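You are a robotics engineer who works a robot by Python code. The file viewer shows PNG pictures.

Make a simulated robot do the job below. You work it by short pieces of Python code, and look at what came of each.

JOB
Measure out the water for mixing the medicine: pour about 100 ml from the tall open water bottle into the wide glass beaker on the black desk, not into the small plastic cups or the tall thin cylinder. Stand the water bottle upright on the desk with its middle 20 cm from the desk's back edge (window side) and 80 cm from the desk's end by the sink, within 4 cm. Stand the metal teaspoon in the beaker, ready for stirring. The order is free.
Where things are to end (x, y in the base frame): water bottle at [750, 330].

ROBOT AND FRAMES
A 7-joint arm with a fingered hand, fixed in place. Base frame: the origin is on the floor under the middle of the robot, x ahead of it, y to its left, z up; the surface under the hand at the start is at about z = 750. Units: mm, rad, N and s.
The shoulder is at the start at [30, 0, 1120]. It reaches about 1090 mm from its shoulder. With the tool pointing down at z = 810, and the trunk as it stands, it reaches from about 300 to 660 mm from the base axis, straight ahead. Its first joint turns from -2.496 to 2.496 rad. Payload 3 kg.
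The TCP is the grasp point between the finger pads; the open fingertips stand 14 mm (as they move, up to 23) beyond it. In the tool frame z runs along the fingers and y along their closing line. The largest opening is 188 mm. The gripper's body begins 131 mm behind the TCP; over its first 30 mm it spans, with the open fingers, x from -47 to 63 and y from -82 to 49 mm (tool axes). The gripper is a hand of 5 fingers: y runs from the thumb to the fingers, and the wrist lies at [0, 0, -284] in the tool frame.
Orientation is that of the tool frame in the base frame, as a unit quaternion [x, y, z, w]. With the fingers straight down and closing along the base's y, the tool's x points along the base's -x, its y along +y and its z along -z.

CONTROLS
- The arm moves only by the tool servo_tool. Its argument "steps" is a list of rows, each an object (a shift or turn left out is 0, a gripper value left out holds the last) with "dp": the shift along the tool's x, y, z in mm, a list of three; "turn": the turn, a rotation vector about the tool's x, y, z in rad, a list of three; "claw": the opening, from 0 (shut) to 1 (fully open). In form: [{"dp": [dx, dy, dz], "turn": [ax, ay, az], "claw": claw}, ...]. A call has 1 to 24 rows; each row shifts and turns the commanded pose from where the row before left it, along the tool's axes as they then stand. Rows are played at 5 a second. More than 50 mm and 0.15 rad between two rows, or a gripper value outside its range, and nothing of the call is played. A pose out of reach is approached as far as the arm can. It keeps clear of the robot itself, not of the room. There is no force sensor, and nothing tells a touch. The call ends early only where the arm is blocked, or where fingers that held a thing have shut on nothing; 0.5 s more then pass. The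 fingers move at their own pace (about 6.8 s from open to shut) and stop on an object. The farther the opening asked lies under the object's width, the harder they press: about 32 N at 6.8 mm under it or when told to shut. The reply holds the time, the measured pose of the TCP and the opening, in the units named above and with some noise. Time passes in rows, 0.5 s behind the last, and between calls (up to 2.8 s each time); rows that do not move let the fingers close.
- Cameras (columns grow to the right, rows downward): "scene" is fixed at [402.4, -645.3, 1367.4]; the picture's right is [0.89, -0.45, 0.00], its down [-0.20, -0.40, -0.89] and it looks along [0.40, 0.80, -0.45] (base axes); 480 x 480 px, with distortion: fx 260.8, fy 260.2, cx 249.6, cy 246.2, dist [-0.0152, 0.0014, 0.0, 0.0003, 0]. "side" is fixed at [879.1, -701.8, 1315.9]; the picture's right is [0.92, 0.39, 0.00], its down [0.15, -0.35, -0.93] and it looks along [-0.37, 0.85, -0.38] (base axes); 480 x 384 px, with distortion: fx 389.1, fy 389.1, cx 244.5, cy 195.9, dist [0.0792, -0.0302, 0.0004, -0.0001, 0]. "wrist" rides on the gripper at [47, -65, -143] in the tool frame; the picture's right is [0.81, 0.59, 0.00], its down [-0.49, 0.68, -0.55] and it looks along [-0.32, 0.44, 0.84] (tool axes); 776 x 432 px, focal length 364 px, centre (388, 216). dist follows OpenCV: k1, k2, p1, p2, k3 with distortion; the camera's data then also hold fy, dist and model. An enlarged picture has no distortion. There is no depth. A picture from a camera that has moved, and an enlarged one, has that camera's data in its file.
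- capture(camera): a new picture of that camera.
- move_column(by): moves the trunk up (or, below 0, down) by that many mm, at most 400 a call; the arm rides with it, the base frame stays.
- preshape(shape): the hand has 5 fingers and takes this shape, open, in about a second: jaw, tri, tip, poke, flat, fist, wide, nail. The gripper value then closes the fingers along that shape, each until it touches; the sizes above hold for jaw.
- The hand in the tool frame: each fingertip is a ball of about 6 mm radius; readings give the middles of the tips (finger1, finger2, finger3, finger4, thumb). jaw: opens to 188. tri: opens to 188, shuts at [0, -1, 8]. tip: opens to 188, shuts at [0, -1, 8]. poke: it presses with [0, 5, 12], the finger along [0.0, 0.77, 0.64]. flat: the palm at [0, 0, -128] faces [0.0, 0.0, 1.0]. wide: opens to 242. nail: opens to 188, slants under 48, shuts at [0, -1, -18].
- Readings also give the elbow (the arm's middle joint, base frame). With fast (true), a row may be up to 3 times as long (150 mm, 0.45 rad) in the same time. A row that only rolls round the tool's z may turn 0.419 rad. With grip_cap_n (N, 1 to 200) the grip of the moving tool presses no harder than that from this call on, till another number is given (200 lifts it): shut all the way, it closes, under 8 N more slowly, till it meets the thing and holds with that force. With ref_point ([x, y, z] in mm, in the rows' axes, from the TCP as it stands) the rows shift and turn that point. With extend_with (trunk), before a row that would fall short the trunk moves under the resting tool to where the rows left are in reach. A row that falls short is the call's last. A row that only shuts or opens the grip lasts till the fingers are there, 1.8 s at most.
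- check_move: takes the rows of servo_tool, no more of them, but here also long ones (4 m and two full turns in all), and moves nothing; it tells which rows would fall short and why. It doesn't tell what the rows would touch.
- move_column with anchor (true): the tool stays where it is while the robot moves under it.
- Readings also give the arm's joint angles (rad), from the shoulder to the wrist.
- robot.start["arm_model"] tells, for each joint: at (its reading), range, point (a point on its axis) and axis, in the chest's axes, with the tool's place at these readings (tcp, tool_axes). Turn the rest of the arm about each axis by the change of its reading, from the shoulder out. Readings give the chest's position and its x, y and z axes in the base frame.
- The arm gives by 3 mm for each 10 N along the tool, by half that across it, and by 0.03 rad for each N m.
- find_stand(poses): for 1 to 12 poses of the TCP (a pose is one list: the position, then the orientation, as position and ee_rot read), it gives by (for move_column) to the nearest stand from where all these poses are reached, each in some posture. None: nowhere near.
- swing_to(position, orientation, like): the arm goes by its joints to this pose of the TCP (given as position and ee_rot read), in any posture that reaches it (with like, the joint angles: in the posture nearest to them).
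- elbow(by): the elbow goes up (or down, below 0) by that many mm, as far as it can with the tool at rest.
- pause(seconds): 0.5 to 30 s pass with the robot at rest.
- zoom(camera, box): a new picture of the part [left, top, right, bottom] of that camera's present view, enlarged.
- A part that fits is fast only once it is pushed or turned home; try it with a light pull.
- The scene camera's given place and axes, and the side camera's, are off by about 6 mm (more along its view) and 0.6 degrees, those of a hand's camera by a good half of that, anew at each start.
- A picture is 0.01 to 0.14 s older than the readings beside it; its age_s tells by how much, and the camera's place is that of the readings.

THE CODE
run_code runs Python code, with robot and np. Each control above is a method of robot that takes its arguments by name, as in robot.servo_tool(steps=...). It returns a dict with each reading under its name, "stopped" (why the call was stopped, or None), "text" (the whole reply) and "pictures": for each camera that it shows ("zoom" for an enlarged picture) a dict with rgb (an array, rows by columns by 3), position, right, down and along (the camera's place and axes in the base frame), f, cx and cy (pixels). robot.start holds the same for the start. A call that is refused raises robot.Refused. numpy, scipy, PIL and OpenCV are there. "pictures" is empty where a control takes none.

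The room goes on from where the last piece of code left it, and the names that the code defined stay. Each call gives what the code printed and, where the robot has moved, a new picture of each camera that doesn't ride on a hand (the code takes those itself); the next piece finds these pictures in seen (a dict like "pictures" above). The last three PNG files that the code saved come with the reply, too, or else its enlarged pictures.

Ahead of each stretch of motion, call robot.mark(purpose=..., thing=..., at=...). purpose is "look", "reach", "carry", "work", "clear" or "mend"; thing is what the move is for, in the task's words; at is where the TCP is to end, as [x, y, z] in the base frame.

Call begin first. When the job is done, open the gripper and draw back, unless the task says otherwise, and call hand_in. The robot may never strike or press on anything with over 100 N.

Request:
begin()

```text
The code runs in /workdir/runs/start0.
clock: 0.0
position: [542.9, 303.1, 1153.3]
ee_rot: [0.0, 1.0, 0.0, 0.0]
width: 188.0
shape: jaw
fingertips: [[94.9, -30.7, 8.2], [59.2, 81.8, 8.2], [-59.0, 80.6, 9.0], [-95.0, -30.7, 8.4], [0.5, -99.8, 8.0]]
joint angles: [-0.246, 0.394, -0.175, -0.026, 0.147, 0.681, -0.934]
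elbow: [379.3, 183.3, 1446.3]
trunk travel left (down, up): [-229.0, 261.0]
chest position: [0.2, -0.5, 1205.0]
chest axes: [[1.0, 0.0, 0.0], [0.0, 1.0, 0.0], [0.0, 0.0, 1.0]]
at 0 s; pictures: scene, side
```

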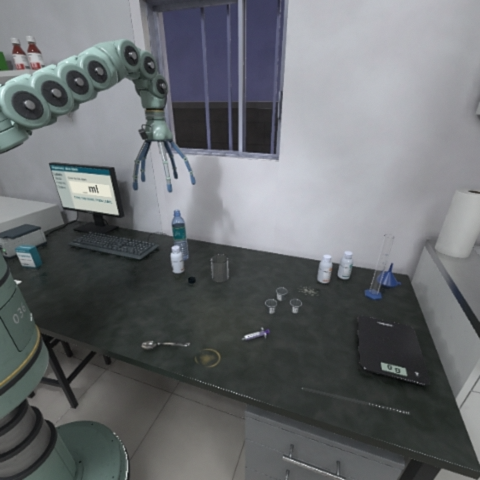

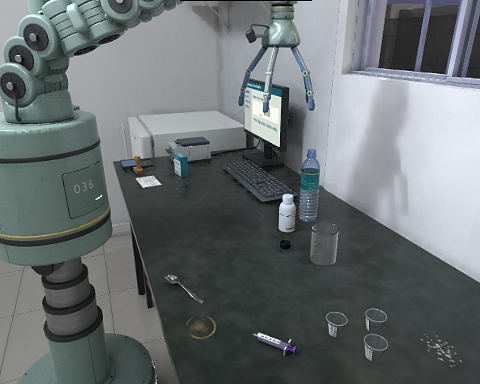

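```python
print(robot.start.keys())
print(robot.start['arm_model'])
print({k:(v.keys()) for k,v in robot.start['pictures'].items()})
from PIL import Image
def save(p,name): Image.fromarray(p['rgb']).save(name)
Z={}
def zoom(cam,box,name):
    r=robot.zoom(camera=cam,box=box); p=r['pictures']['zoom']; Z[name]=p; save(p,name+'.png')
    print(name,p['rgb'].shape,{k:v for k,v in p.items() if k!='rgb'}); return p
zoom('side',[260,140,390,280],'s1')
zoom('scene',[155,195,255,295],'c1')
zoom('scene',[40,150,130,240],'c2');
```

```text
dict_keys(['stopped', 'text', 'clock', 'position', 'ee_rot', 'width', 'shape', 'fingertips', 'joint angles', 'elbow', 'trunk travel left (down, up)', 'chest position', 'chest axes', 'pictures', 'arm_model'])
{'at': [-0.24539, 0.39444, -0.17453, -0.0267, 0.14608, 0.67998, -0.93427], 'range': [[-2.46091, 2.46091], [-0.41888, 0.64577], [-0.62832, 0.62832], [-0.29671, 0.64577], [-2.86234, 2.86234], [-0.68068, 0.68068], [-3.00197, 3.00197]], 'point': [[30.0, 0.0, -85.0], [94.3, 16.1, 98.7], [199.8, 53.4, 144.1], [380.5, 184.0, 239.1], [424.0, 216.1, 266.5], [542.7, 303.9, 232.2], [542.6, 303.9, 172.2]], 'axis': [[0.0, 0.0, -1.0], [-0.7288, 2.9101, 0.0], [0.7333, 0.1836, -1.8516], [-2.1416, 3.3386, -0.5169], [0.7174, 0.5301, 0.452], [-1.7836, 2.4122, 0.0016], [-0.0004, 0.0003, -1.0]], 'slides': [False, False, False, False, False, False, False], 'tcp': [542.5, 304.0, -51.7], 'tool_axes': [[-1.0, -0.0002, 0.0004], [-0.0002, 1.0, 0.0003], [-0.0004, 0.0003, -1.0]]}
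{'scene': dict_keys(['position', 'right', 'down', 'along', 'f', 'cx', 'cy', 'fy', 'dist', 'model', 'age_s', 'rgb']), 'wrist': dict_keys(['position', 'right', 'down', 'along', 'f', 'cx', 'cy', 'age_s', 'rgb']), 'side': dict_keys(['position', 'right', 'down', 'along', 'f', 'cx', 'cy', 'fy', 'dist', 'model', 'age_s', 'rgb'])}
s1 (384, 480, 3) {'position': array([ 879.1, -701.8, 1315.9]), 'right': array([0.9189, 0.3944, 0.    ]), 'down': array([ 0.1489, -0.347 , -0.926 ]), 'along': array([-0.3652,  0.8509, -0.3776]), 'f': 1070.4, 'cx': 20.5, 'cy': 153.6, 'age_s': 0.111}
c1 (480, 480, 3) {'position': array([ 402.4, -645.3, 1367.4]), 'right': array([ 0.8923, -0.4513,  0.    ]), 'down': array([-0.2034, -0.4021, -0.8927]), 'along': array([ 0.4029,  0.7966, -0.4506]), 'f': 1245.7, 'cx': 453.4, 'cy': 245.7, 'age_s': 0.107}
c2 (480, 480, 3) {'position': array([ 402.4, -645.3, 1367.4]), 'right': array([ 0.8923, -0.4513,  0.    ]), 'down': array([-0.2034, -0.4021, -0.8927]), 'along': array([ 0.4029,  0.7966, -0.4506]), 'f': 1358.3, 'cx': 1104.9, 'cy': 510.3, 'age_s': 0.107}
at 0 s; pictures: s1.png, c1.png, c2.png
```

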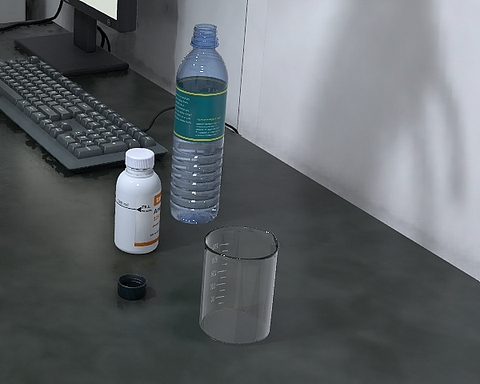

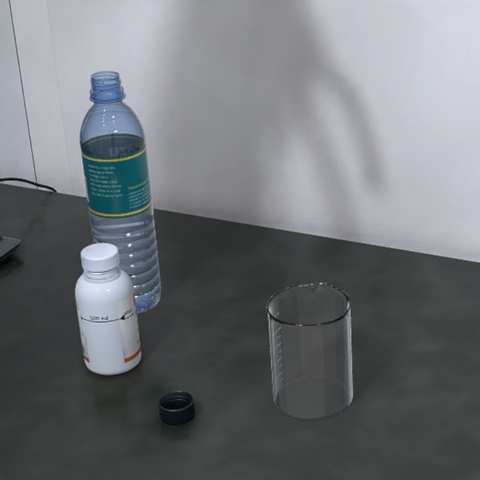

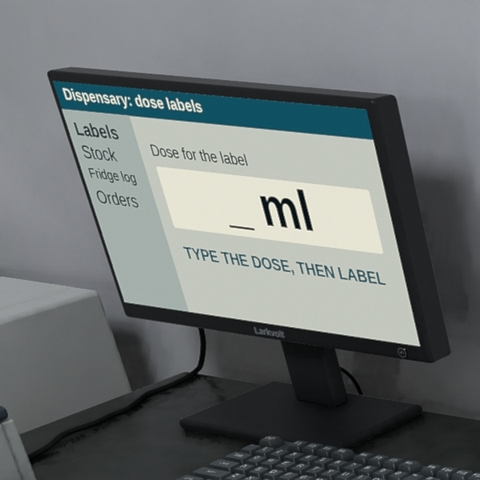

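```python
zoom('side',[265,144,365,224],'s2')
zoom('side',[286,214,366,278],'s3')
zoom('side',[150,260,230,324],'s4');
```

```text
s2 (384, 480, 3) {'position': array([ 879.1, -701.8, 1315.9]), 'right': array([0.9189, 0.3944, 0.    ]), 'down': array([ 0.1489, -0.347 , -0.926 ]), 'along': array([-0.3652,  0.8509, -0.3776]), 'f': 1870.2, 'cx': -96.7, 'cy': 249.1, 'age_s': 0.111}
s3 (384, 480, 3) {'position': array([ 879.1, -701.8, 1315.9]), 'right': array([0.9189, 0.3944, 0.    ]), 'down': array([ 0.1489, -0.347 , -0.926 ]), 'along': array([-0.3652,  0.8509, -0.3776]), 'f': 2342.5, 'cx': -247.5, 'cy': -108.2, 'age_s': 0.111}
s4 (384, 480, 3) {'position': array([ 879.1, -701.8, 1315.9]), 'right': array([0.9189, 0.3944, 0.    ]), 'down': array([ 0.1489, -0.347 , -0.926 ]), 'along': array([-0.3652,  0.8509, -0.3776]), 'f': 2349.5, 'cx': 566.5, 'cy': -383.7, 'age_s': 0.111}
at 0 s; pictures: s2.png, s3.png, s4.png
```

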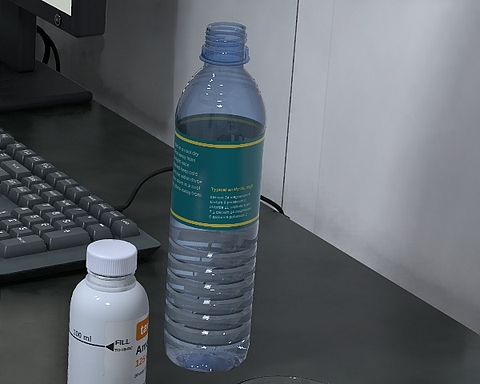

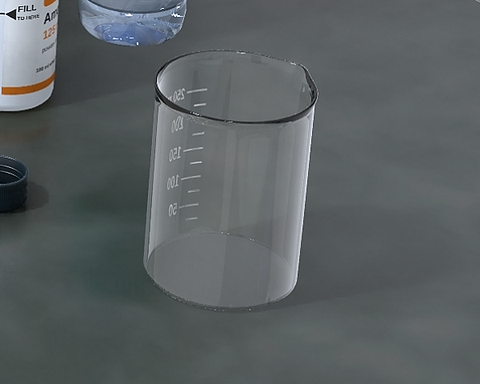

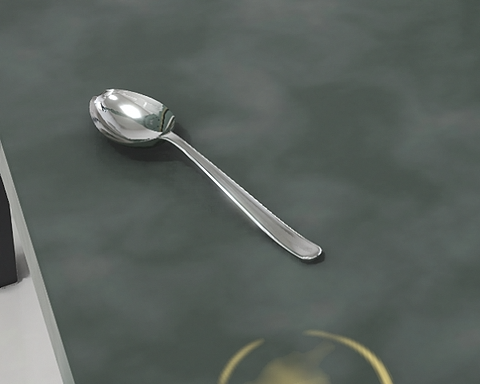

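```python
zoom('scene',[125,305,205,385],'c3')
zoom('scene',[140,200,220,280],'c4')
r=robot.capture(camera='wrist'); p=r['pictures']['wrist']; Z['w0']=p; save(p,'w0.png'); print({k:v for k,v in p.items() if k!='rgb'})
```

```text
c3 (480, 480, 3) {'position': array([ 402.4, -645.3, 1367.4]), 'right': array([ 0.8923, -0.4513,  0.    ]), 'down': array([-0.2034, -0.4021, -0.8927]), 'along': array([ 0.4029,  0.7966, -0.4506]), 'f': 1542.3, 'cx': 743.3, 'cy': -349.1, 'age_s': 0.107}
c4 (480, 480, 3) {'position': array([ 402.4, -645.3, 1367.4]), 'right': array([ 0.8923, -0.4513,  0.    ]), 'down': array([-0.2034, -0.4021, -0.8927]), 'along': array([ 0.4029,  0.7966, -0.4506]), 'f': 1555.4, 'cx': 656.1, 'cy': 277.0, 'age_s': 0.107}
{'position': array([ 494.6,  240.4, 1296.3]), 'right': array([-8.083e-01,  5.887e-01, -3.000e-04]), 'down': array([0.4929, 0.677 , 0.5465]), 'along': array([ 0.3219,  0.4417, -0.8374]), 'f': 364.4, 'cx': 388.0, 'cy': 216.0, 'age_s': 0.121}
at 0 s; pictures: c3.png, c4.png, w0.png
```

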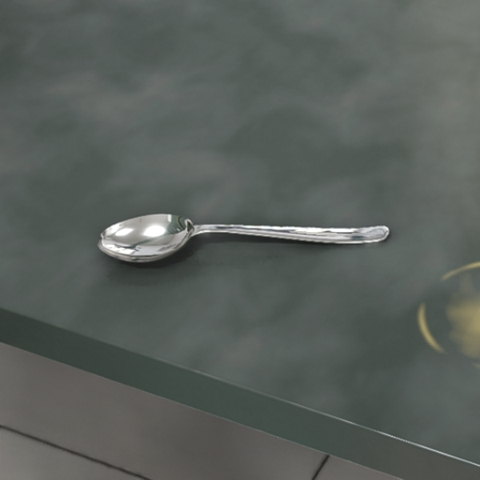

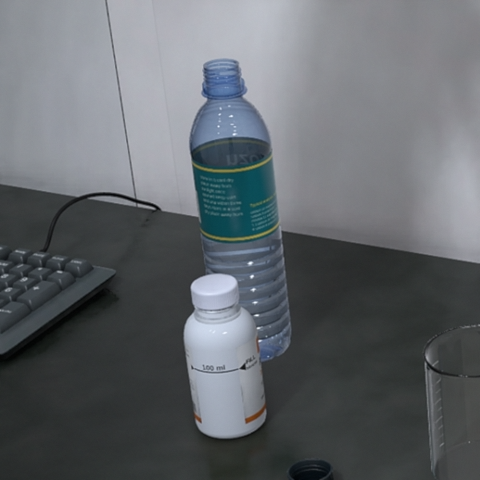

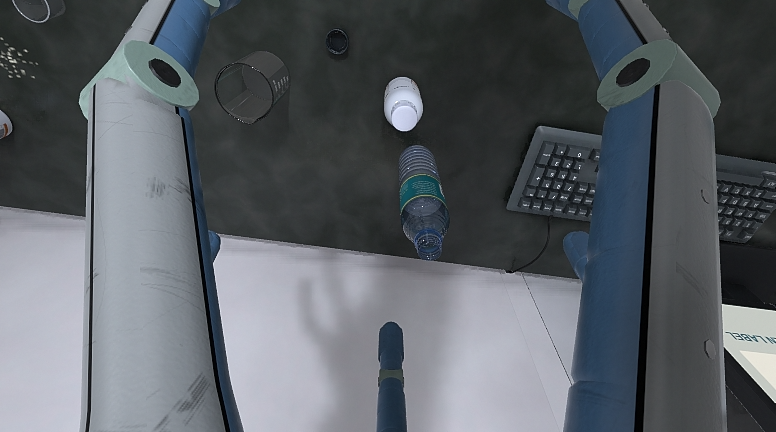

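```python
import cv2
from scipy.spatial.transform import Rotation as Rot
np.set_printoptions(precision=3,suppress=True,linewidth=160)
def ray(p,u,v):
    if isinstance(p,str): p=Z[p]
    if 'dist' in p and p['dist'] is not None:
        K=np.array([[p['f'],0,p['cx']],[0,p.get('fy',p['f']),p['cy']],[0,0,1]])
        x,y=cv2.undistortPoints(np.array([[[u,v]]],float),K,np.array(p['dist'],float))[0,0]
    else: x=(u-p['cx'])/p['f']; y=(v-p['cy'])/p['f']
    d=np.array(p['along'])+x*np.array(p['right'])+y*np.array(p['down'])
    return np.array(p['position'],float),d/np.linalg.norm(d)
def onz(p,u,v,z):
    o,d=ray(p,u,v); return o+d*(z-o[2])/d[2]
def tri(*obs):
    A=np.zeros((3,3));b=np.zeros(3);rs=[ray(*o) for o in obs]
    for o,d in rs:
        M=np.eye(3)-np.outer(d,d);A+=M;b+=M@o
    X=np.linalg.solve(A,b)
    return X,[round(float(np.linalg.norm(np.cross(X-o,d))),1) for o,d in rs]
def proj(p,X):
    if isinstance(p,str): p=Z[p]
    X=np.atleast_2d(X)-np.array(p['position'])
    c=np.stack([X@p['right'],X@p['down'],X@p['along']],1)
    if 'dist' in p and p['dist'] is not None:
        K=np.array([[p['f'],0,p['cx']],[0,p.get('fy',p['f']),p['cy']],[0,0,1]])
        return cv2.projectPoints(c,np.zeros(3),np.zeros(3),K,np.array(p['dist'],float))[0][:,0]
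    return c[:,:2]/c[:,2:]*p['f']+[p['cx'],p['cy']]
print('mouth',tri(('s2',226.5,27),('c4',221.5,66),('w0',429,246)))
print('mouth',tri(('s2',226.5,27),('c4',221.5,66)))
print('medcap',tri(('s2',112,250),('c4',214,285),('w0',404,118)))
print('cap',tri(('s1',132,281),('c1',177,402),('w0',337,42)))
print('beaker rim',tri(('s3',237,86),('c1',309,305),('w0',244,93)))
print('beaker base',tri(('s3',221,271),('c1',313,394)))
print('beaker base',onz('s3',221,271,750),onz('c1',313,394,750))
print('bottle base',onz('s2',206,352,750),onz('c4',252,342,750))
print('spoon tip',tri(('s4',92,99),('c3',98,244)),'neck',tri(('s4',170,136),('c3',193,229)),'end',tri(('s4',319,257),('c3',390,233)))
for u,v in [(0,207),(230,235),(510,272)]: print('back',onz('w0',u,v,750))
for u,v in [(240,135),(479,283)]: print('back',onz('s1',u,v,750))
for u,v in [(155,209),(479,263)]: print('back',onz('c1',u,v,750))
Z['scene0']=robot.start['pictures']['scene'];Z['side0']=robot.start['pictures']['side']
for u,v in [(410,277),(479,465),(60,337),(245,402)]: print('edge',onz('scene0',u,v,750))
for u,v in [(507,209),(539,126),(745,243)]: print('kbd',onz('w0',u,v,760))
```

```text
mouth (array([604.997, 459.792, 992.015]), [3.0, 3.6, 6.0])
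mouth (array([607.666, 462.413, 992.659]), [1.2, 1.2])
medcap (array([564.219, 366.01 , 866.18 ]), [2.1, 2.3, 2.5])
cap (array([593.359, 258.44 , 765.527]), [1.6, 1.1, 2.3])
beaker rim (array([708.263, 232.709, 844.879]), [2.6, 1.1, 3.6])
beaker base (array([710.055, 239.048, 749.611]), [1.6, 1.6])
beaker base [710.331 235.405 750.   ] [710.744 241.2   750.   ]
bottle base [604.067 480.898 750.   ] [608.125 489.829 750.   ]
spoon tip (array([364.679,  -7.805, 755.456]), [2.0, 2.0]) neck (array([408.636, -17.402, 754.398]), [1.4, 1.4]) end (array([498.308, -55.744, 746.587]), [0.2, 0.2])
back [1246.296  110.76   750.   ]
back [966.123 390.181 750.   ]
back [586.698 778.956 750.   ]
back [598.342 766.226 750.   ]
back [932.744 428.617 750.   ]
back [686.359 688.378 750.   ]
back [960.347 397.14  750.   ]
edge [1433.948 -124.504  750.   ]
edge [ 924.526 -621.404  750.   ]
edge [140.865 150.492 750.   ]
edge [ 567.71  -293.733  750.   ]
kbd [525.254 633.105 760.   ]
kbd [420.273 526.301 760.   ]
kbd [202.996 959.282 760.   ]
at 0 s; pictures: none, as the robot has not moved
```

```python
zoom('side',[200,0,350,120],'h1')
zoom('scene',[110,100,210,200],'h2')
zoom('scene',[0,10,200,210],'h3');
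```

```text
h1 (384, 480, 3) {'position': array([ 879.1, -701.8, 1315.9]), 'right': array([0.919, 0.394, 0.   ]), 'down': array([ 0.149, -0.347, -0.926]), 'along': array([-0.365,  0.851, -0.378]), 'f': 1253.8, 'cx': 142.7, 'cy': 619.6, 'age_s': 0.111}
h2 (480, 480, 3) {'position': array([ 402.4, -645.3, 1367.4]), 'right': array([ 0.892, -0.451,  0.   ]), 'down': array([-0.203, -0.402, -0.893]), 'along': array([ 0.403,  0.797, -0.451]), 'f': 1233.0, 'cx': 666.7, 'cy': 699.2, 'age_s': 0.107}
h3 (480, 480, 3) {'position': array([ 402.4, -645.3, 1367.4]), 'right': array([ 0.892, -0.451,  0.   ]), 'down': array([-0.203, -0.402, -0.893]), 'along': array([ 0.403,  0.797, -0.451]), 'f': 607.3, 'cx': 595.5, 'cy': 564.5, 'age_s': 0.107}
at 0 s; pictures: h1.png, h2.png, h3.png
```

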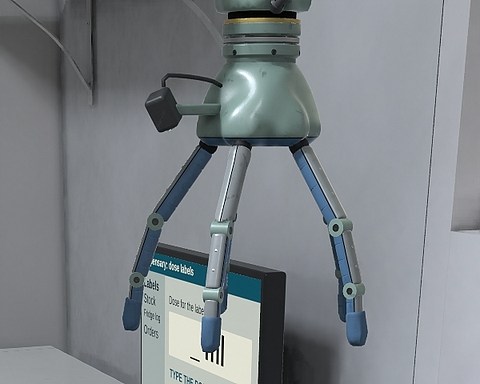

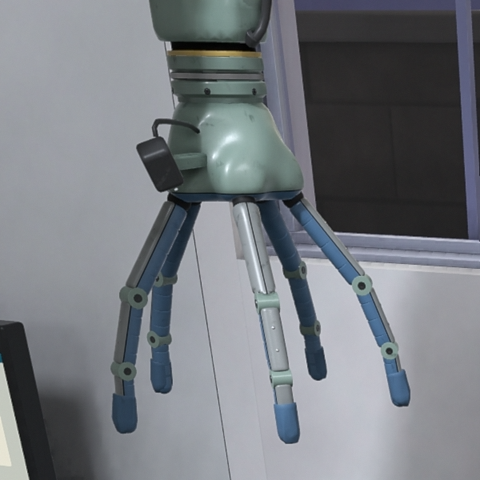

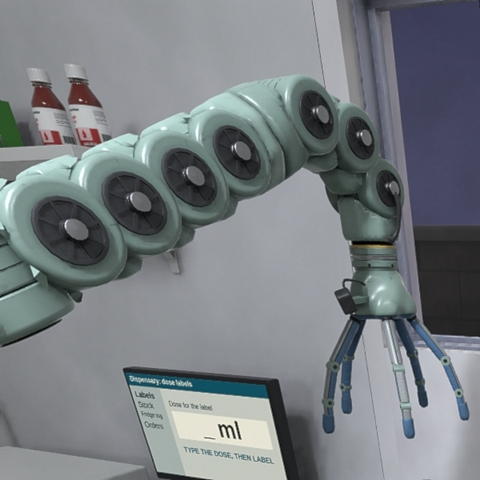

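```python
P0=np.array(robot.start['position']);R0=Rot.from_quat(robot.start['ee_rot']).as_matrix()
def onplane(p,u,v,X0,n):
    o,d=ray(p,u,v); return o+d*((X0-o)@n)/(d@n)
for nm,dirn,pts in [('h1',[-.951,-.309,0],[(298,145),(339,227),(353,291),(357,338)]),('h2',[-.951,-.309,0],[(290,196),(361,285),(391,351),(401,397)]),('h1',[.951,-.309,0],[(209,145),(155,221),(137,281),(131,323)])]:
    e=R0@np.array(dirn); n=np.cross(e,[0,0,1])
    print(nm,[ (round(float((onplane(nm,u,v,P0,n)-P0)@e),1),round(float((onplane(nm,u,v,P0,n)-P0)@R0[:,2]),1)) for u,v in pts])
def big(name,box,k,out,pts=None,grid=True):
    im=Z[name]['rgb'] if isinstance(name,str) else name['rgb']
    l,t,r,b=box
    c=cv2.resize(np.ascontiguousarray(im[t:b,l:r]),None,fx=k,fy=k,interpolation=cv2.INTER_CUBIC)
    if grid:
        for x in range((l//20+1)*20,r,20):
            cv2.line(c,(int((x-l+.5)*k),0),(int((x-l+.5)*k),8),(255,255,0),1);cv2.putText(c,str(x),(int((x-l)*k)-10,20),0,0.35,(255,255,0),1)
        for y in range((t//20+1)*20,b,20):
            cv2.line(c,(0,int((y-t+.5)*k)),(8,int((y-t+.5)*k)),(255,255,0),1);cv2.putText(c,str(y),(10,int((y-t+.5)*k)+4),0,0.35,(255,255,0),1)
    if pts is not None:
        for u,v in pts: cv2.circle(c,(int(round((u-l+.5)*k)),int(round((v-t+.5)*k))),1,(255,0,0),-1)
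    if out: Image.fromarray(c).save(out)
    return c
big('s2',(130,10,310,384),3,'a.png');big('c4',(150,45,330,375),3,'b.png')
zoom('wrist',[310,135,544,265],'w1');
```

```text
h1 [(42.2, -136.5), (83.4, -78.6), (99.3, -32.2), (105.6, 2.9)]
h2 [(43.2, -140.7), (84.6, -80.9), (101.0, -34.0), (105.0, -0.2)]
h1 [(35.1, -135.8), (77.7, -78.0), (92.5, -30.5), (97.6, 3.7)]
w1 (432, 776, 3) {'position': array([ 494.6,  240.4, 1296.3]), 'right': array([-0.808,  0.589, -0.   ]), 'down': array([0.493, 0.677, 0.546]), 'along': array([ 0.322,  0.442, -0.837]), 'f': 1208.6, 'cx': 258.7, 'cy': 269.1, 'age_s': 0.121}
at 0 s; pictures: a.png, b.png, w1.png
```

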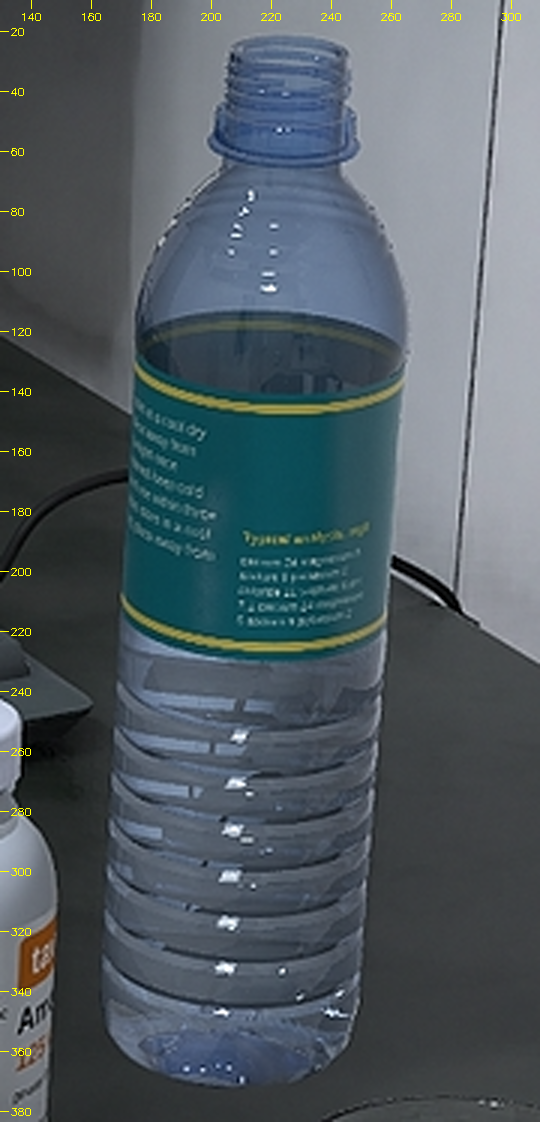

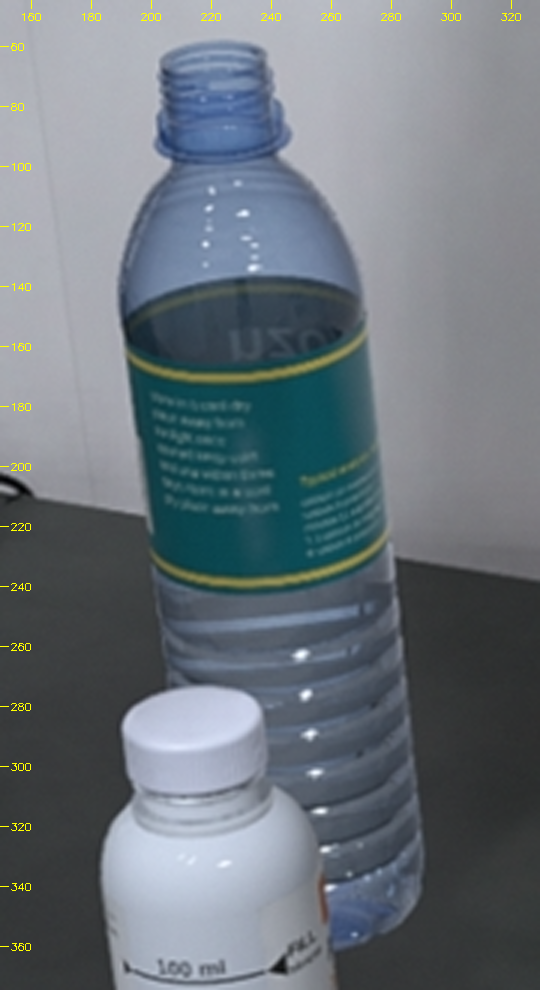

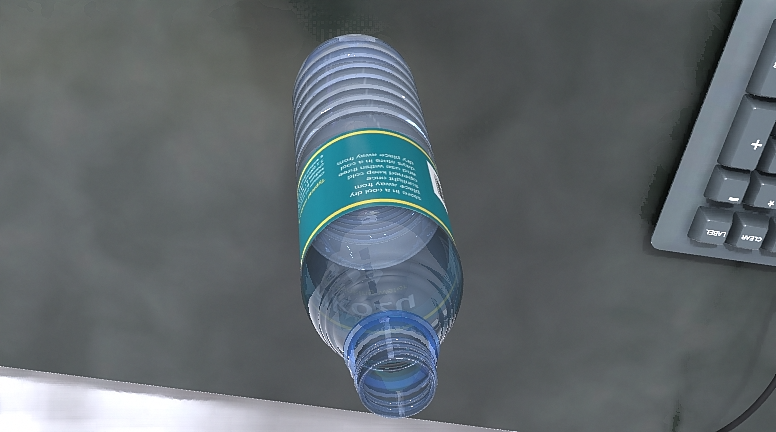

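```python
SZ={'scene':(480,480),'side':(480,384),'wrist':(776,432)}
def zoomat(cam,X,k,name,quiet=True):
    if cam=='wrist':
        base=robot.capture(camera='wrist')['pictures']['wrist']
    else: base=Z[cam+'0']
    u,v=proj(base,np.array(X,float))[0]; W,H=SZ[cam]; w,h=W/k,H/k
    l=min(max(u-w/2,0),W-w); t=min(max(v-h/2,0),H-h)
    r=robot.zoom(camera=cam,box=[int(l),int(t),int(l+w),int(t+h)]); p=r['pictures']['zoom']; p=dict(p); p['cam']=cam; Z[name]=p
    return p
def gridim(p,k=1,pts=None):
    H,W=p['rgb'].shape[:2]
    c=cv2.resize(np.ascontiguousarray(p['rgb']),None,fx=k,fy=k,interpolation=cv2.INTER_CUBIC)
    if pts is not None:
        for u,v in pts:
            if abs(u)<1e4 and abs(v)<1e4: cv2.circle(c,(int(round((u+.5)*k-.5)),int(round((v+.5)*k-.5))),1,(255,0,0),-1)
    return c
def montage(ims,out,cols=3):
    H=max(i.shape[0] for i in ims);W=max(i.shape[1] for i in ims);rows=(len(ims)+cols-1)//cols
    M=np.zeros((H*rows,W*min(cols,len(ims)),3),np.uint8)
    for n,i in enumerate(ims): M[(n//cols)*H:(n//cols)*H+i.shape[0],(n%cols)*W:(n%cols)*W+i.shape[1]]=i
    Image.fromarray(M).save(out)
zoomat('wrist',[640,280,800],2.6,'w2');save(Z['w2'],'a.png')
zoomat('wrist',[470,590,760],4,'w3');save(Z['w3'],'b.png')
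zoomat('side',[470,590,760],6,'s5');zoomat('scene',[470,590,760],6,'c5')
montage([Z['s5']['rgb'],Z['c5']['rgb']],'c.png')
```

```text
at 0 s; pictures: a.png, b.png, c.png
```

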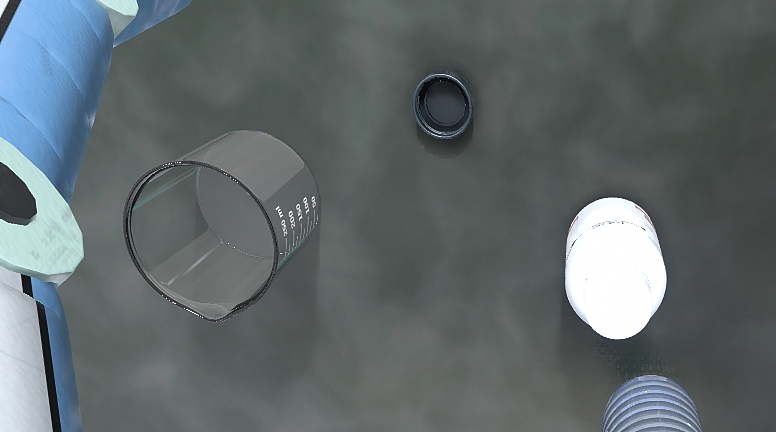

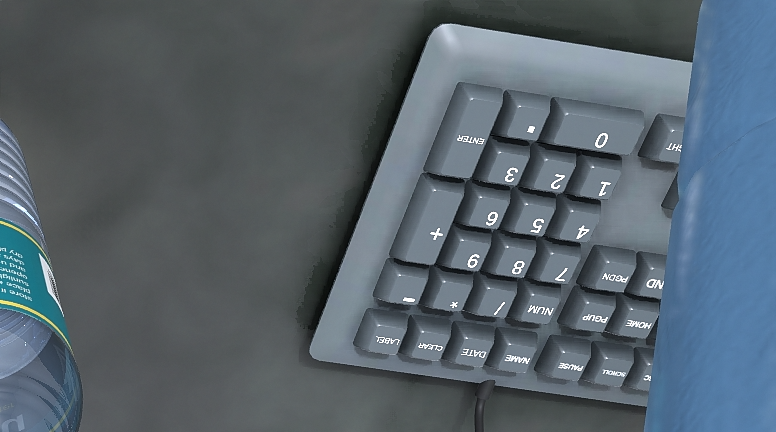

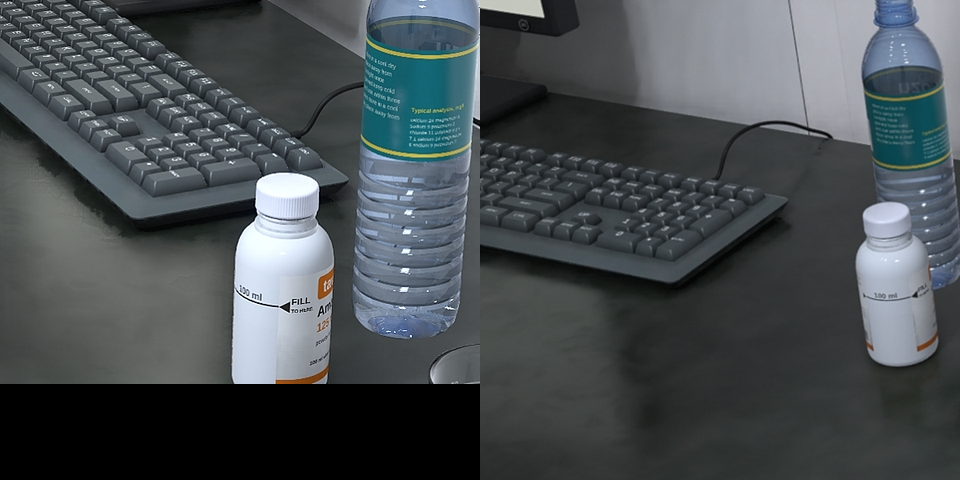

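```python
for k in ['s1','s2','s3','s4','h1','side0']: Z[k]=dict(Z[k]);Z[k]['cam']='side'
for k in ['c1','c2','c3','c4','h2','h3','scene0']: Z[k]=dict(Z[k]);Z[k]['cam']='scene'
for k in ['w0','w1']: Z[k]=dict(Z[k]);Z[k]['cam']='wrist'
tips0=P0+np.array(robot.start['fingertips'])@R0.T
print(proj('h1',tips0),proj('h2',tips0),proj('w0',tips0))
big('h1',(110,280,380,360),4,'a.png',proj('h1',tips0));big('h2',(100,340,420,450),4,'b.png',proj('h2',tips0));big('w0',(190,215,610,370),3,'c.png',proj('w0',tips0));
```

```text
[[128.486 328.392]
 [214.883 312.336]
 [342.218 321.543]
 [350.371 344.194]
 [204.999 349.562]] [[124.683 438.205]
 [159.338 398.789]
 [313.816 384.757]
 [395.092 408.607]
 [284.496 445.293]] [[551.875 -27.233]
 [571.091 235.149]
 [384.238 324.184]
 [199.131 234.618]
 [212.456 -28.229]]
at 0 s; pictures: a.png, b.png, c.png
```

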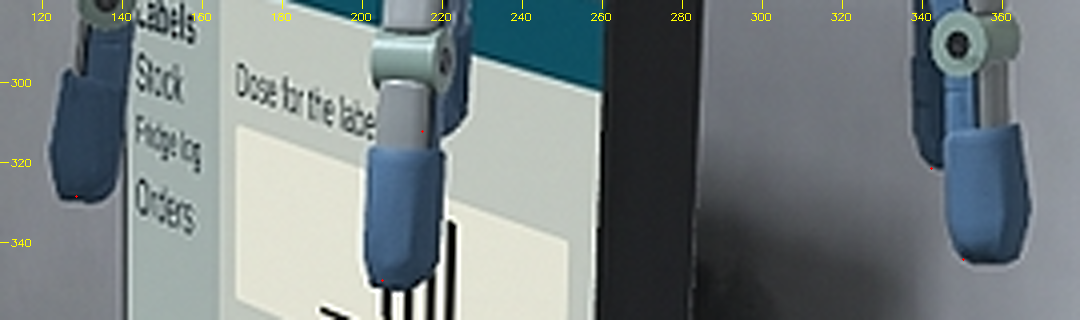

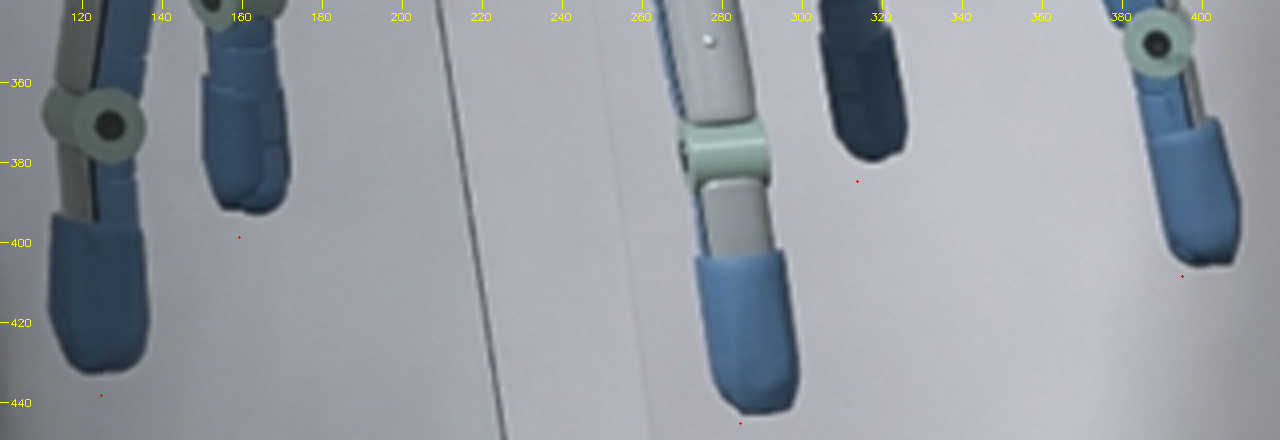

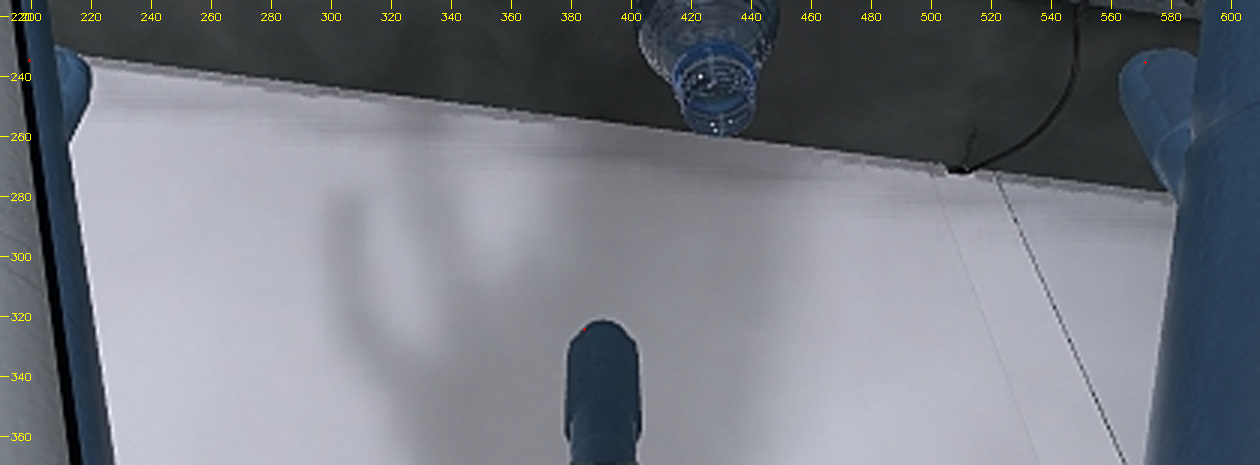

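```python
from scipy.optimize import least_squares
CAL={c:np.zeros(6) for c in ['scene','side','wrist']}
def corr(p,cal=None):
    if isinstance(p,str): p=Z[p]
    c=(cal or CAL)[p['cam']]
    R=np.stack([p['right'],p['down'],p['along']],1)
    R2=R@Rot.from_rotvec(c[3:]).as_matrix()
    q=dict(p);q['position']=np.array(p['position'])+R@c[:3];q['right'],q['down'],q['along']=R2.T
    return q
KNOWN=[('h1',131,323,tips0[0],R0[:,2]),('h1',210,344.5,tips0[4],R0[:,2]),('h1',356.5,338,tips0[3],R0[:,2]),
 ('h2',124.3,425,tips0[0],R0[:,2]),('h2',161.5,385.5,tips0[1],R0[:,2]),('h2',288,435,tips0[4],R0[:,2]),('h2',316.5,373,tips0[2],R0[:,2]),('h2',399.5,398.5,tips0[3],R0[:,2]),
 ('w0',390.7,331,tips0[2],R0[:,2]),('w0',574,242,tips0[1],R0[:,2]),('w0',208.5,241,tips0[3],R0[:,2])]
FE={'k1':[('w3',441,26),('s5',134,219),('c5',194,283)],'k2':[('w3',311,355),('s5',347,179),('c5',308,199)],
 'cap':[('w2',443,105.5),('s1',132,281),('c1',177,402)],'rim':[('w2',201,239),('s3',236,86),('c1',309,305)],
 'bbase':[('w2',258,194),('s3',221,271),('c1',313,394)],'mouth':[('w1',396,381),('s2',226,29),('c4',221,66)],
 'med':[('s2',112,250),('c4',214,285),('w2',618,306)],'sneck':[('s4',170,136),('c3',193,229)],'send':[('s4',319,256),('c3',390,233)]}
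def bundle(show=True):
    names=list(FE); X0=np.concatenate([tri(*FE[n])[0] for n in names])
    def unpack(x): return {c:x[6*i:6*i+6]*[1,1,1,1e-3,1e-3,1e-3] for i,c in enumerate(['scene','side','wrist'])},x[18],dict(zip(names,x[19:].reshape(-1,3)))
    def res(x):
        cal,dz,X=unpack(x);r=[];cache={}
        def cp(n):
            if n not in cache: cache[n]=corr(n,cal)
            return cache[n]
        for c in cal:
            s=.55 if c=='wrist' else 1
            r+=list(cal[c]/(s*np.array([4,4,6,.007,.007,.007])))
        r.append(dz/3)
        for n,u,v,P,ax in KNOWN:
            o,d=ray(cp(n),u,v); r+=list(np.cross(P+ax*dz-o,d)/1.2)
        for k in names:
            for n,u,v in FE[k]:
                o,d=ray(cp(n),u,v); r+=list(np.cross(X[k]-o,d)/1.0)
        r.append((X['bbase'][2]-751)/3); r+=list((X['bbase']-X['rim'])[:2]/1)
        r.append((X['send'][2]-X['bbase'][2]-2)/2)
        return np.array(r)
    s=least_squares(res,np.r_[np.zeros(19),X0]);cal,dz,X=unpack(s.x)
    CAL.update(cal)
    if show:
        print('cost',s.cost,'dz',dz,cal)
        for k in names: print(k,X[k],tri(*[(corr(n),u,v) for n,u,v in FE[k]])[1])
    return X
XF=bundle()
```

```text
cost 13.100883023956742 dz -1.1091425108786694 {'scene': array([-0.489, -1.07 ,  4.029, -0.005, -0.001, -0.008]), 'side': array([-5.884,  1.151,  4.259, -0.001,  0.001,  0.005]), 'wrist': array([-3.083, -2.545, -2.26 ,  0.002, -0.001, -0.003])}
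k1 [420.612 521.126 758.964] [0.3, 0.4, 0.5]
k2 [524.523 623.577 762.751] [0.7, 0.6, 0.1]
cap [591.493 251.589 764.734] [0.2, 0.6, 0.7]
rim [705.587 226.644 844.038] [0.1, 0.7, 0.7]
bbase [705.439 226.793 751.83 ] [0.8, 1.3, 1.5]
mouth [603.702 460.329 986.311] [0.3, 0.1, 0.2]
med [562.494 361.364 862.915] [0.1, 0.3, 0.4]
sneck [409.264 -28.021 759.815] [0.2, 0.2]
send [497.635 -66.401 753.309] [0.6, 0.6]
at 0 s; pictures: none, as the robot has not moved
```

```python
B=np.array([603.7,460.3,750.]);K=np.array([705.5,226.7,750.])
def rz(n,u,v,C):
    o,d=ray(corr(n),u,v); t=((C-o)[:2]@d[:2])/(d[:2]@d[:2]); X=o+t*d
    return round(float(np.cross(d[:2]/np.linalg.norm(d[:2]),(X-C)[:2])),1),round(float(X[2]-750),1)
L=[(206.5,29),(205,45),(199,56),(203,66),(194,75),(186,86),(180,98),(176,112),(174,130),(169.5,210),(168,250),(166,300),(163.5,335),(165,352)]
Rr=[(246.5,32),(245.5,46),(249.5,59),(244,68),(251,77),(258,88),(263,100),(266,115),(265,135),(258.5,216),(256,255),(252,305),(250,338),(247,355)]
print([rz('s2',u,v,B) for u,v in L]);print([rz('s2',u,v,B) for u,v in Rr])
print('beaker',[rz('s3',u,v,K) for u,v in [(155,85),(318,95),(143,258),(297,275),(149,170),(306,185)]])
print('med',[rz('s1',u,v,XF['med']) for u,v in [(116,190),(162,190),(114,240),(159,243),(126,155),(155,157)]])
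def circ(C,r,z,n=60):
    a=np.linspace(0,2*np.pi,n,endpoint=False); return np.stack([C[0]+r*np.cos(a),C[1]+r*np.sin(a),np.full(n,z)],1)
def oncyl(n,u,v,C,r,far=True):
    o,d=ray(corr(n),u,v);oo=(o-C)[:2];a=d[:2]@d[:2];b=2*oo@d[:2];c=oo@oo-r*r
    t=(-b+(1 if far else -1)*np.sqrt(max(b*b-4*a*c,0)))/(2*a);return o+t*d
for ml,(u,v) in zip([250,200,150,100,50],[(205,89),(203,119),(202,148),(200,176),(198,205)]): print(ml,oncyl('s3',u,v,K,35))
zoomat('side',B+[0,0,110],10,'s6');zoomat('scene',B+[0,0,110],12,'c6');zoomat('wrist',B+[0,0,110],6,'w4')
montage([gridim(Z['s6'],1.5),gridim(Z['c6'],1.5)],'a.png');save(Z['w4'],'b.png')
montage([gridim(Z[n],1,proj(corr(n),np.vstack([circ(B,30,750+h,30) for h in (5,110,170)]+[circ(K,35,750),circ(K,36,844)]))) for n in ['s1','c1','w1','w2']],'c.png',2)
```

```text
[(12.3, 235.8), (12.7, 225.1), (16.2, 217.5), (13.2, 210.9), (18.7, 204.5), (23.5, 196.8), (26.9, 188.5), (29.1, 178.7), (29.7, 166.2), (29.9, 109.3), (29.5, 80.2), (29.1, 43.0), (29.5, 16.5), (27.9, 3.5)]
[(-13.3, 234.9), (-13.2, 225.6), (-16.3, 217.0), (-13.2, 210.8), (-18.1, 205.0), (-23.0, 197.8), (-26.8, 189.8), (-29.4, 179.7), (-29.7, 165.9), (-29.3, 108.7), (-29.5, 80.4), (-29.2, 43.5), (-29.5, 18.7), (-28.3, 5.6)]
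beaker [(34.4, 92.0), (-35.6, 94.8), (34.6, 3.8), (-34.1, 3.9), (34.5, 49.4), (-34.2, 50.0)]
med [(25.3, 68.3), (-26.1, 70.8), (25.7, 5.3), (-25.7, 4.3), (15.4, 111.2), (-16.6, 110.2)]
250 [686.826 256.302 825.531]
200 [686.948 256.379 810.149]
150 [687.45  256.687 795.083]
100 [687.514 256.725 780.424]
50 [687.61  256.782 765.079]
at 0 s; pictures: a.png, b.png, c.png
```

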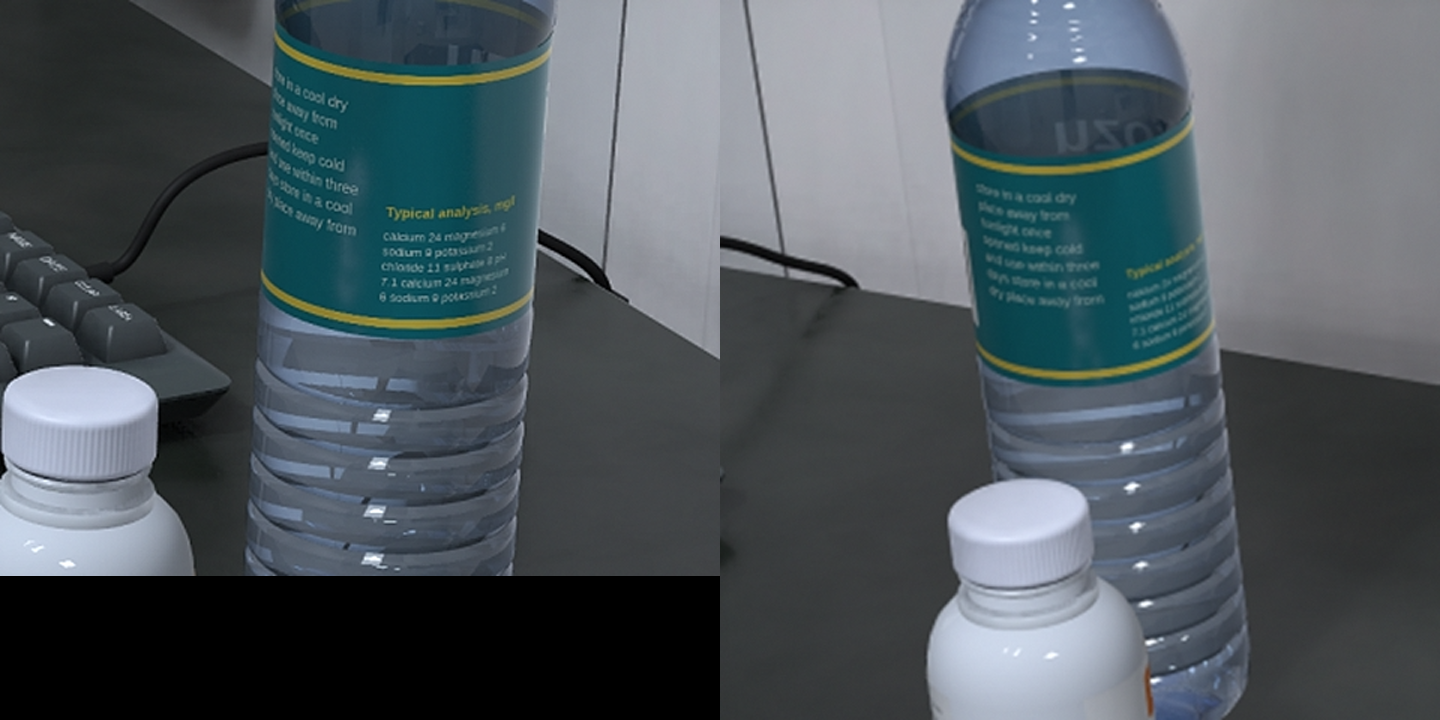

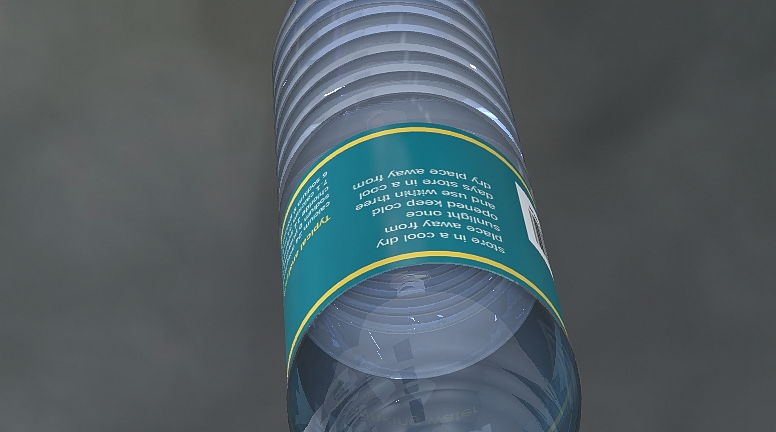

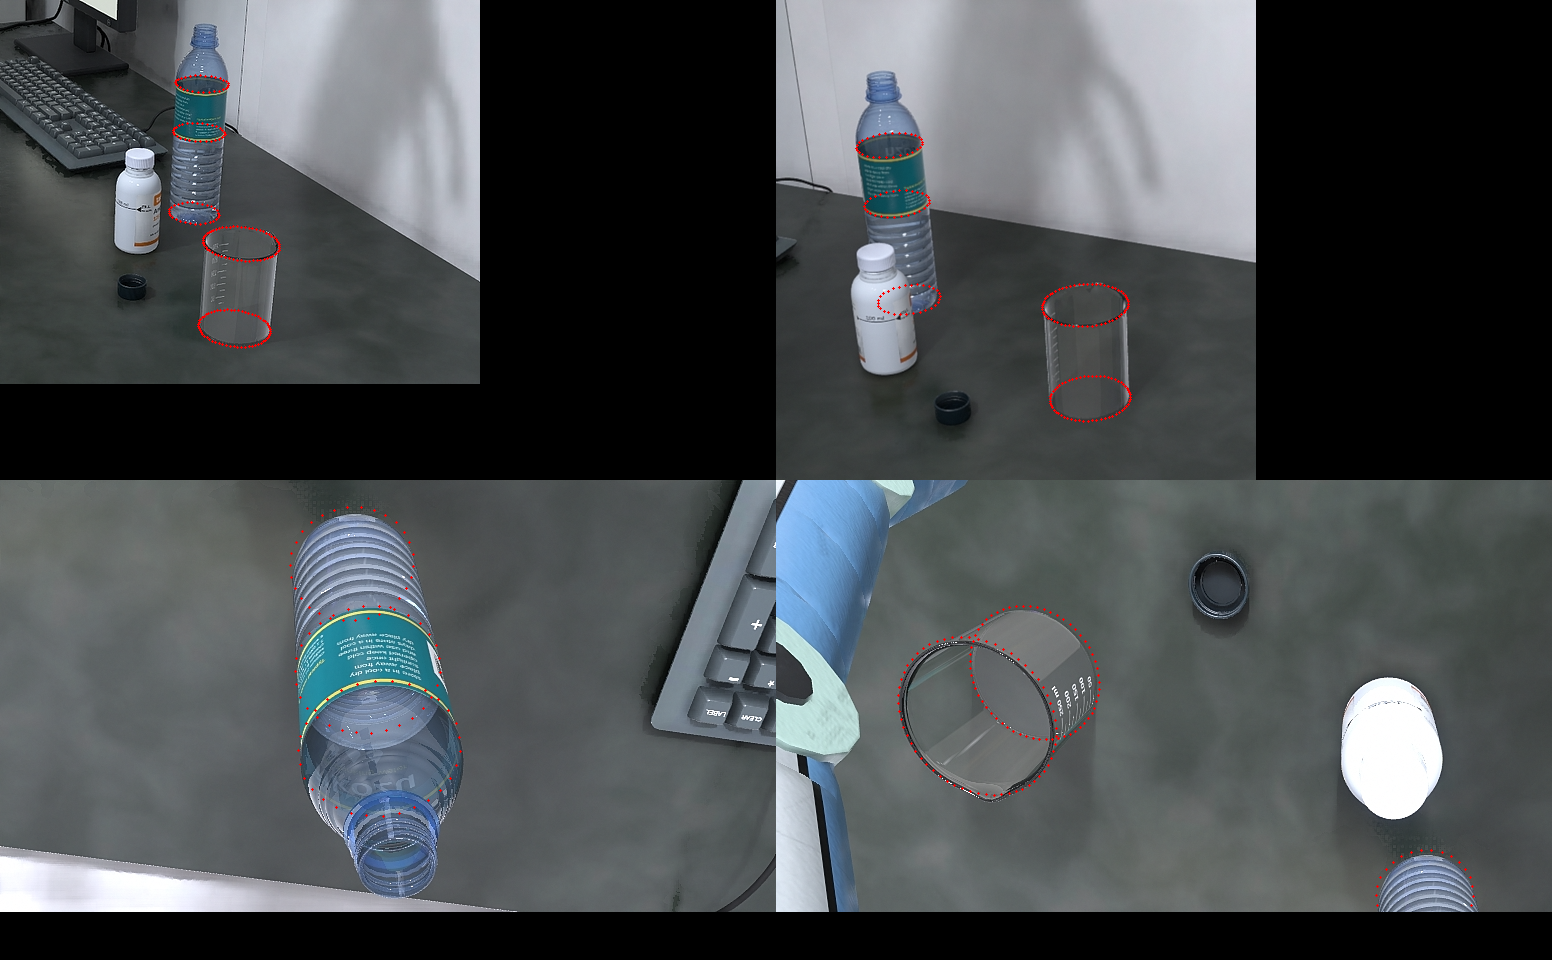

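```python
for u,v in [(420,378),(350,366),(310,335),(490,352),(531,300)]: print(oncyl('w4',u,v,B,28.8)-B)
prof=np.array([(0,22),(4,27),(14,29),(20,28.5),(95,28.5),(100,29),(170,29),(179,28.6),(189,26.2),(197,22.7),(205,17.8),(211,12),(214,11),(236,11)],float)
def vol_level(h):
    z=np.arange(1,h,.25);return (np.pi*np.interp(z,*prof.T)**2).sum()*.25/1e3
def vol_tilt(th,head=0,pr=None):
    pr=prof if pr is None else pr
    z=np.arange(1,236,.25);r=np.interp(z,*pr.T)
    # height = z cos - x sin ; lip at x=+rl
    hl=236*np.cos(th)-pr[-1,1]*np.sin(th)+head
    x0=np.clip((z*np.cos(th)-hl)/np.sin(th)/r,-1,1)
    return (r*r*(np.arccos(x0)-x0*np.sqrt(1-x0*x0))).sum()*.25/1e3
print([(h,round(vol_level(h))) for h in (110,120,125,130,211,236)])
print([(d,round(vol_tilt(np.radians(d)))) for d in range(70,98,1)])
AM=robot.start['arm_model'];q0=np.array(AM['at']);QR=np.array(AM['range'])
def fk(q,chz=1205.):
    p=np.array(AM['tcp'],float);R=np.array(AM['tool_axes']).T
    for i in range(6,-1,-1):
        Ri=Rot.from_rotvec(np.array(AM['axis'][i])*(q[i]-q0[i])).as_matrix();c=np.array(AM['point'][i])
        p=c+Ri@(p-c);R=Ri@R
    return p+[0,0,chz],R
print(fk(np.zeros(7)))
print(robot.start['text'])
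```

```text
[ 14.122  25.1   124.949]
[ 25.54  13.31 124.31]
[ 28.74    1.865 122.739]
[ -2.605  28.682 124.659]
[-17.103  23.172 123.186]
[(110, 277), (120, 303), (125, 316), (130, 330), (211, 512), (236, 522)]
[(70, 477), (71, 472), (72, 467), (73, 461), (74, 454), (75, 446), (76, 437), (77, 427), (78, 415), (79, 401), (80, 384), (81, 364), (82, 341), (83, 316), (84, 290), (85, 264), (86, 237), (87, 210), (88, 183), (89, 157), (90, 132), (91, 107), (92, 85), (93, 64), (94, 46), (95, 33), (96, 24), (97, 18)]
(array([ 183.85 ,   10.471, 2126.885]), array([[ 0., -1., -0.],
       [ 1.,  0., -0.],
       [ 0., -0.,  1.]]))
clock: 0.0
position: [542.9, 303.1, 1153.3]
ee_rot: [0.0, 1.0, 0.0, 0.0]
width: 188.0
shape: jaw
fingertips: [[94.9, -30.7, 8.2], [59.2, 81.8, 8.2], [-59.0, 80.6, 9.0], [-95.0, -30.7, 8.4], [0.5, -99.8, 8.0]]
joint angles: [-0.246, 0.394, -0.175, -0.026, 0.147, 0.681, -0.934]
elbow: [379.3, 183.3, 1446.3]
trunk travel left (down, up): [-229.0, 261.0]
chest position: [0.2, -0.5, 1205.0]
chest axes: [[1.0, 0.0, 0.0], [0.0, 1.0, 0.0], [0.0, 0.0, 1.0]]
at 0 s; pictures: none, as the robot has not moved
```

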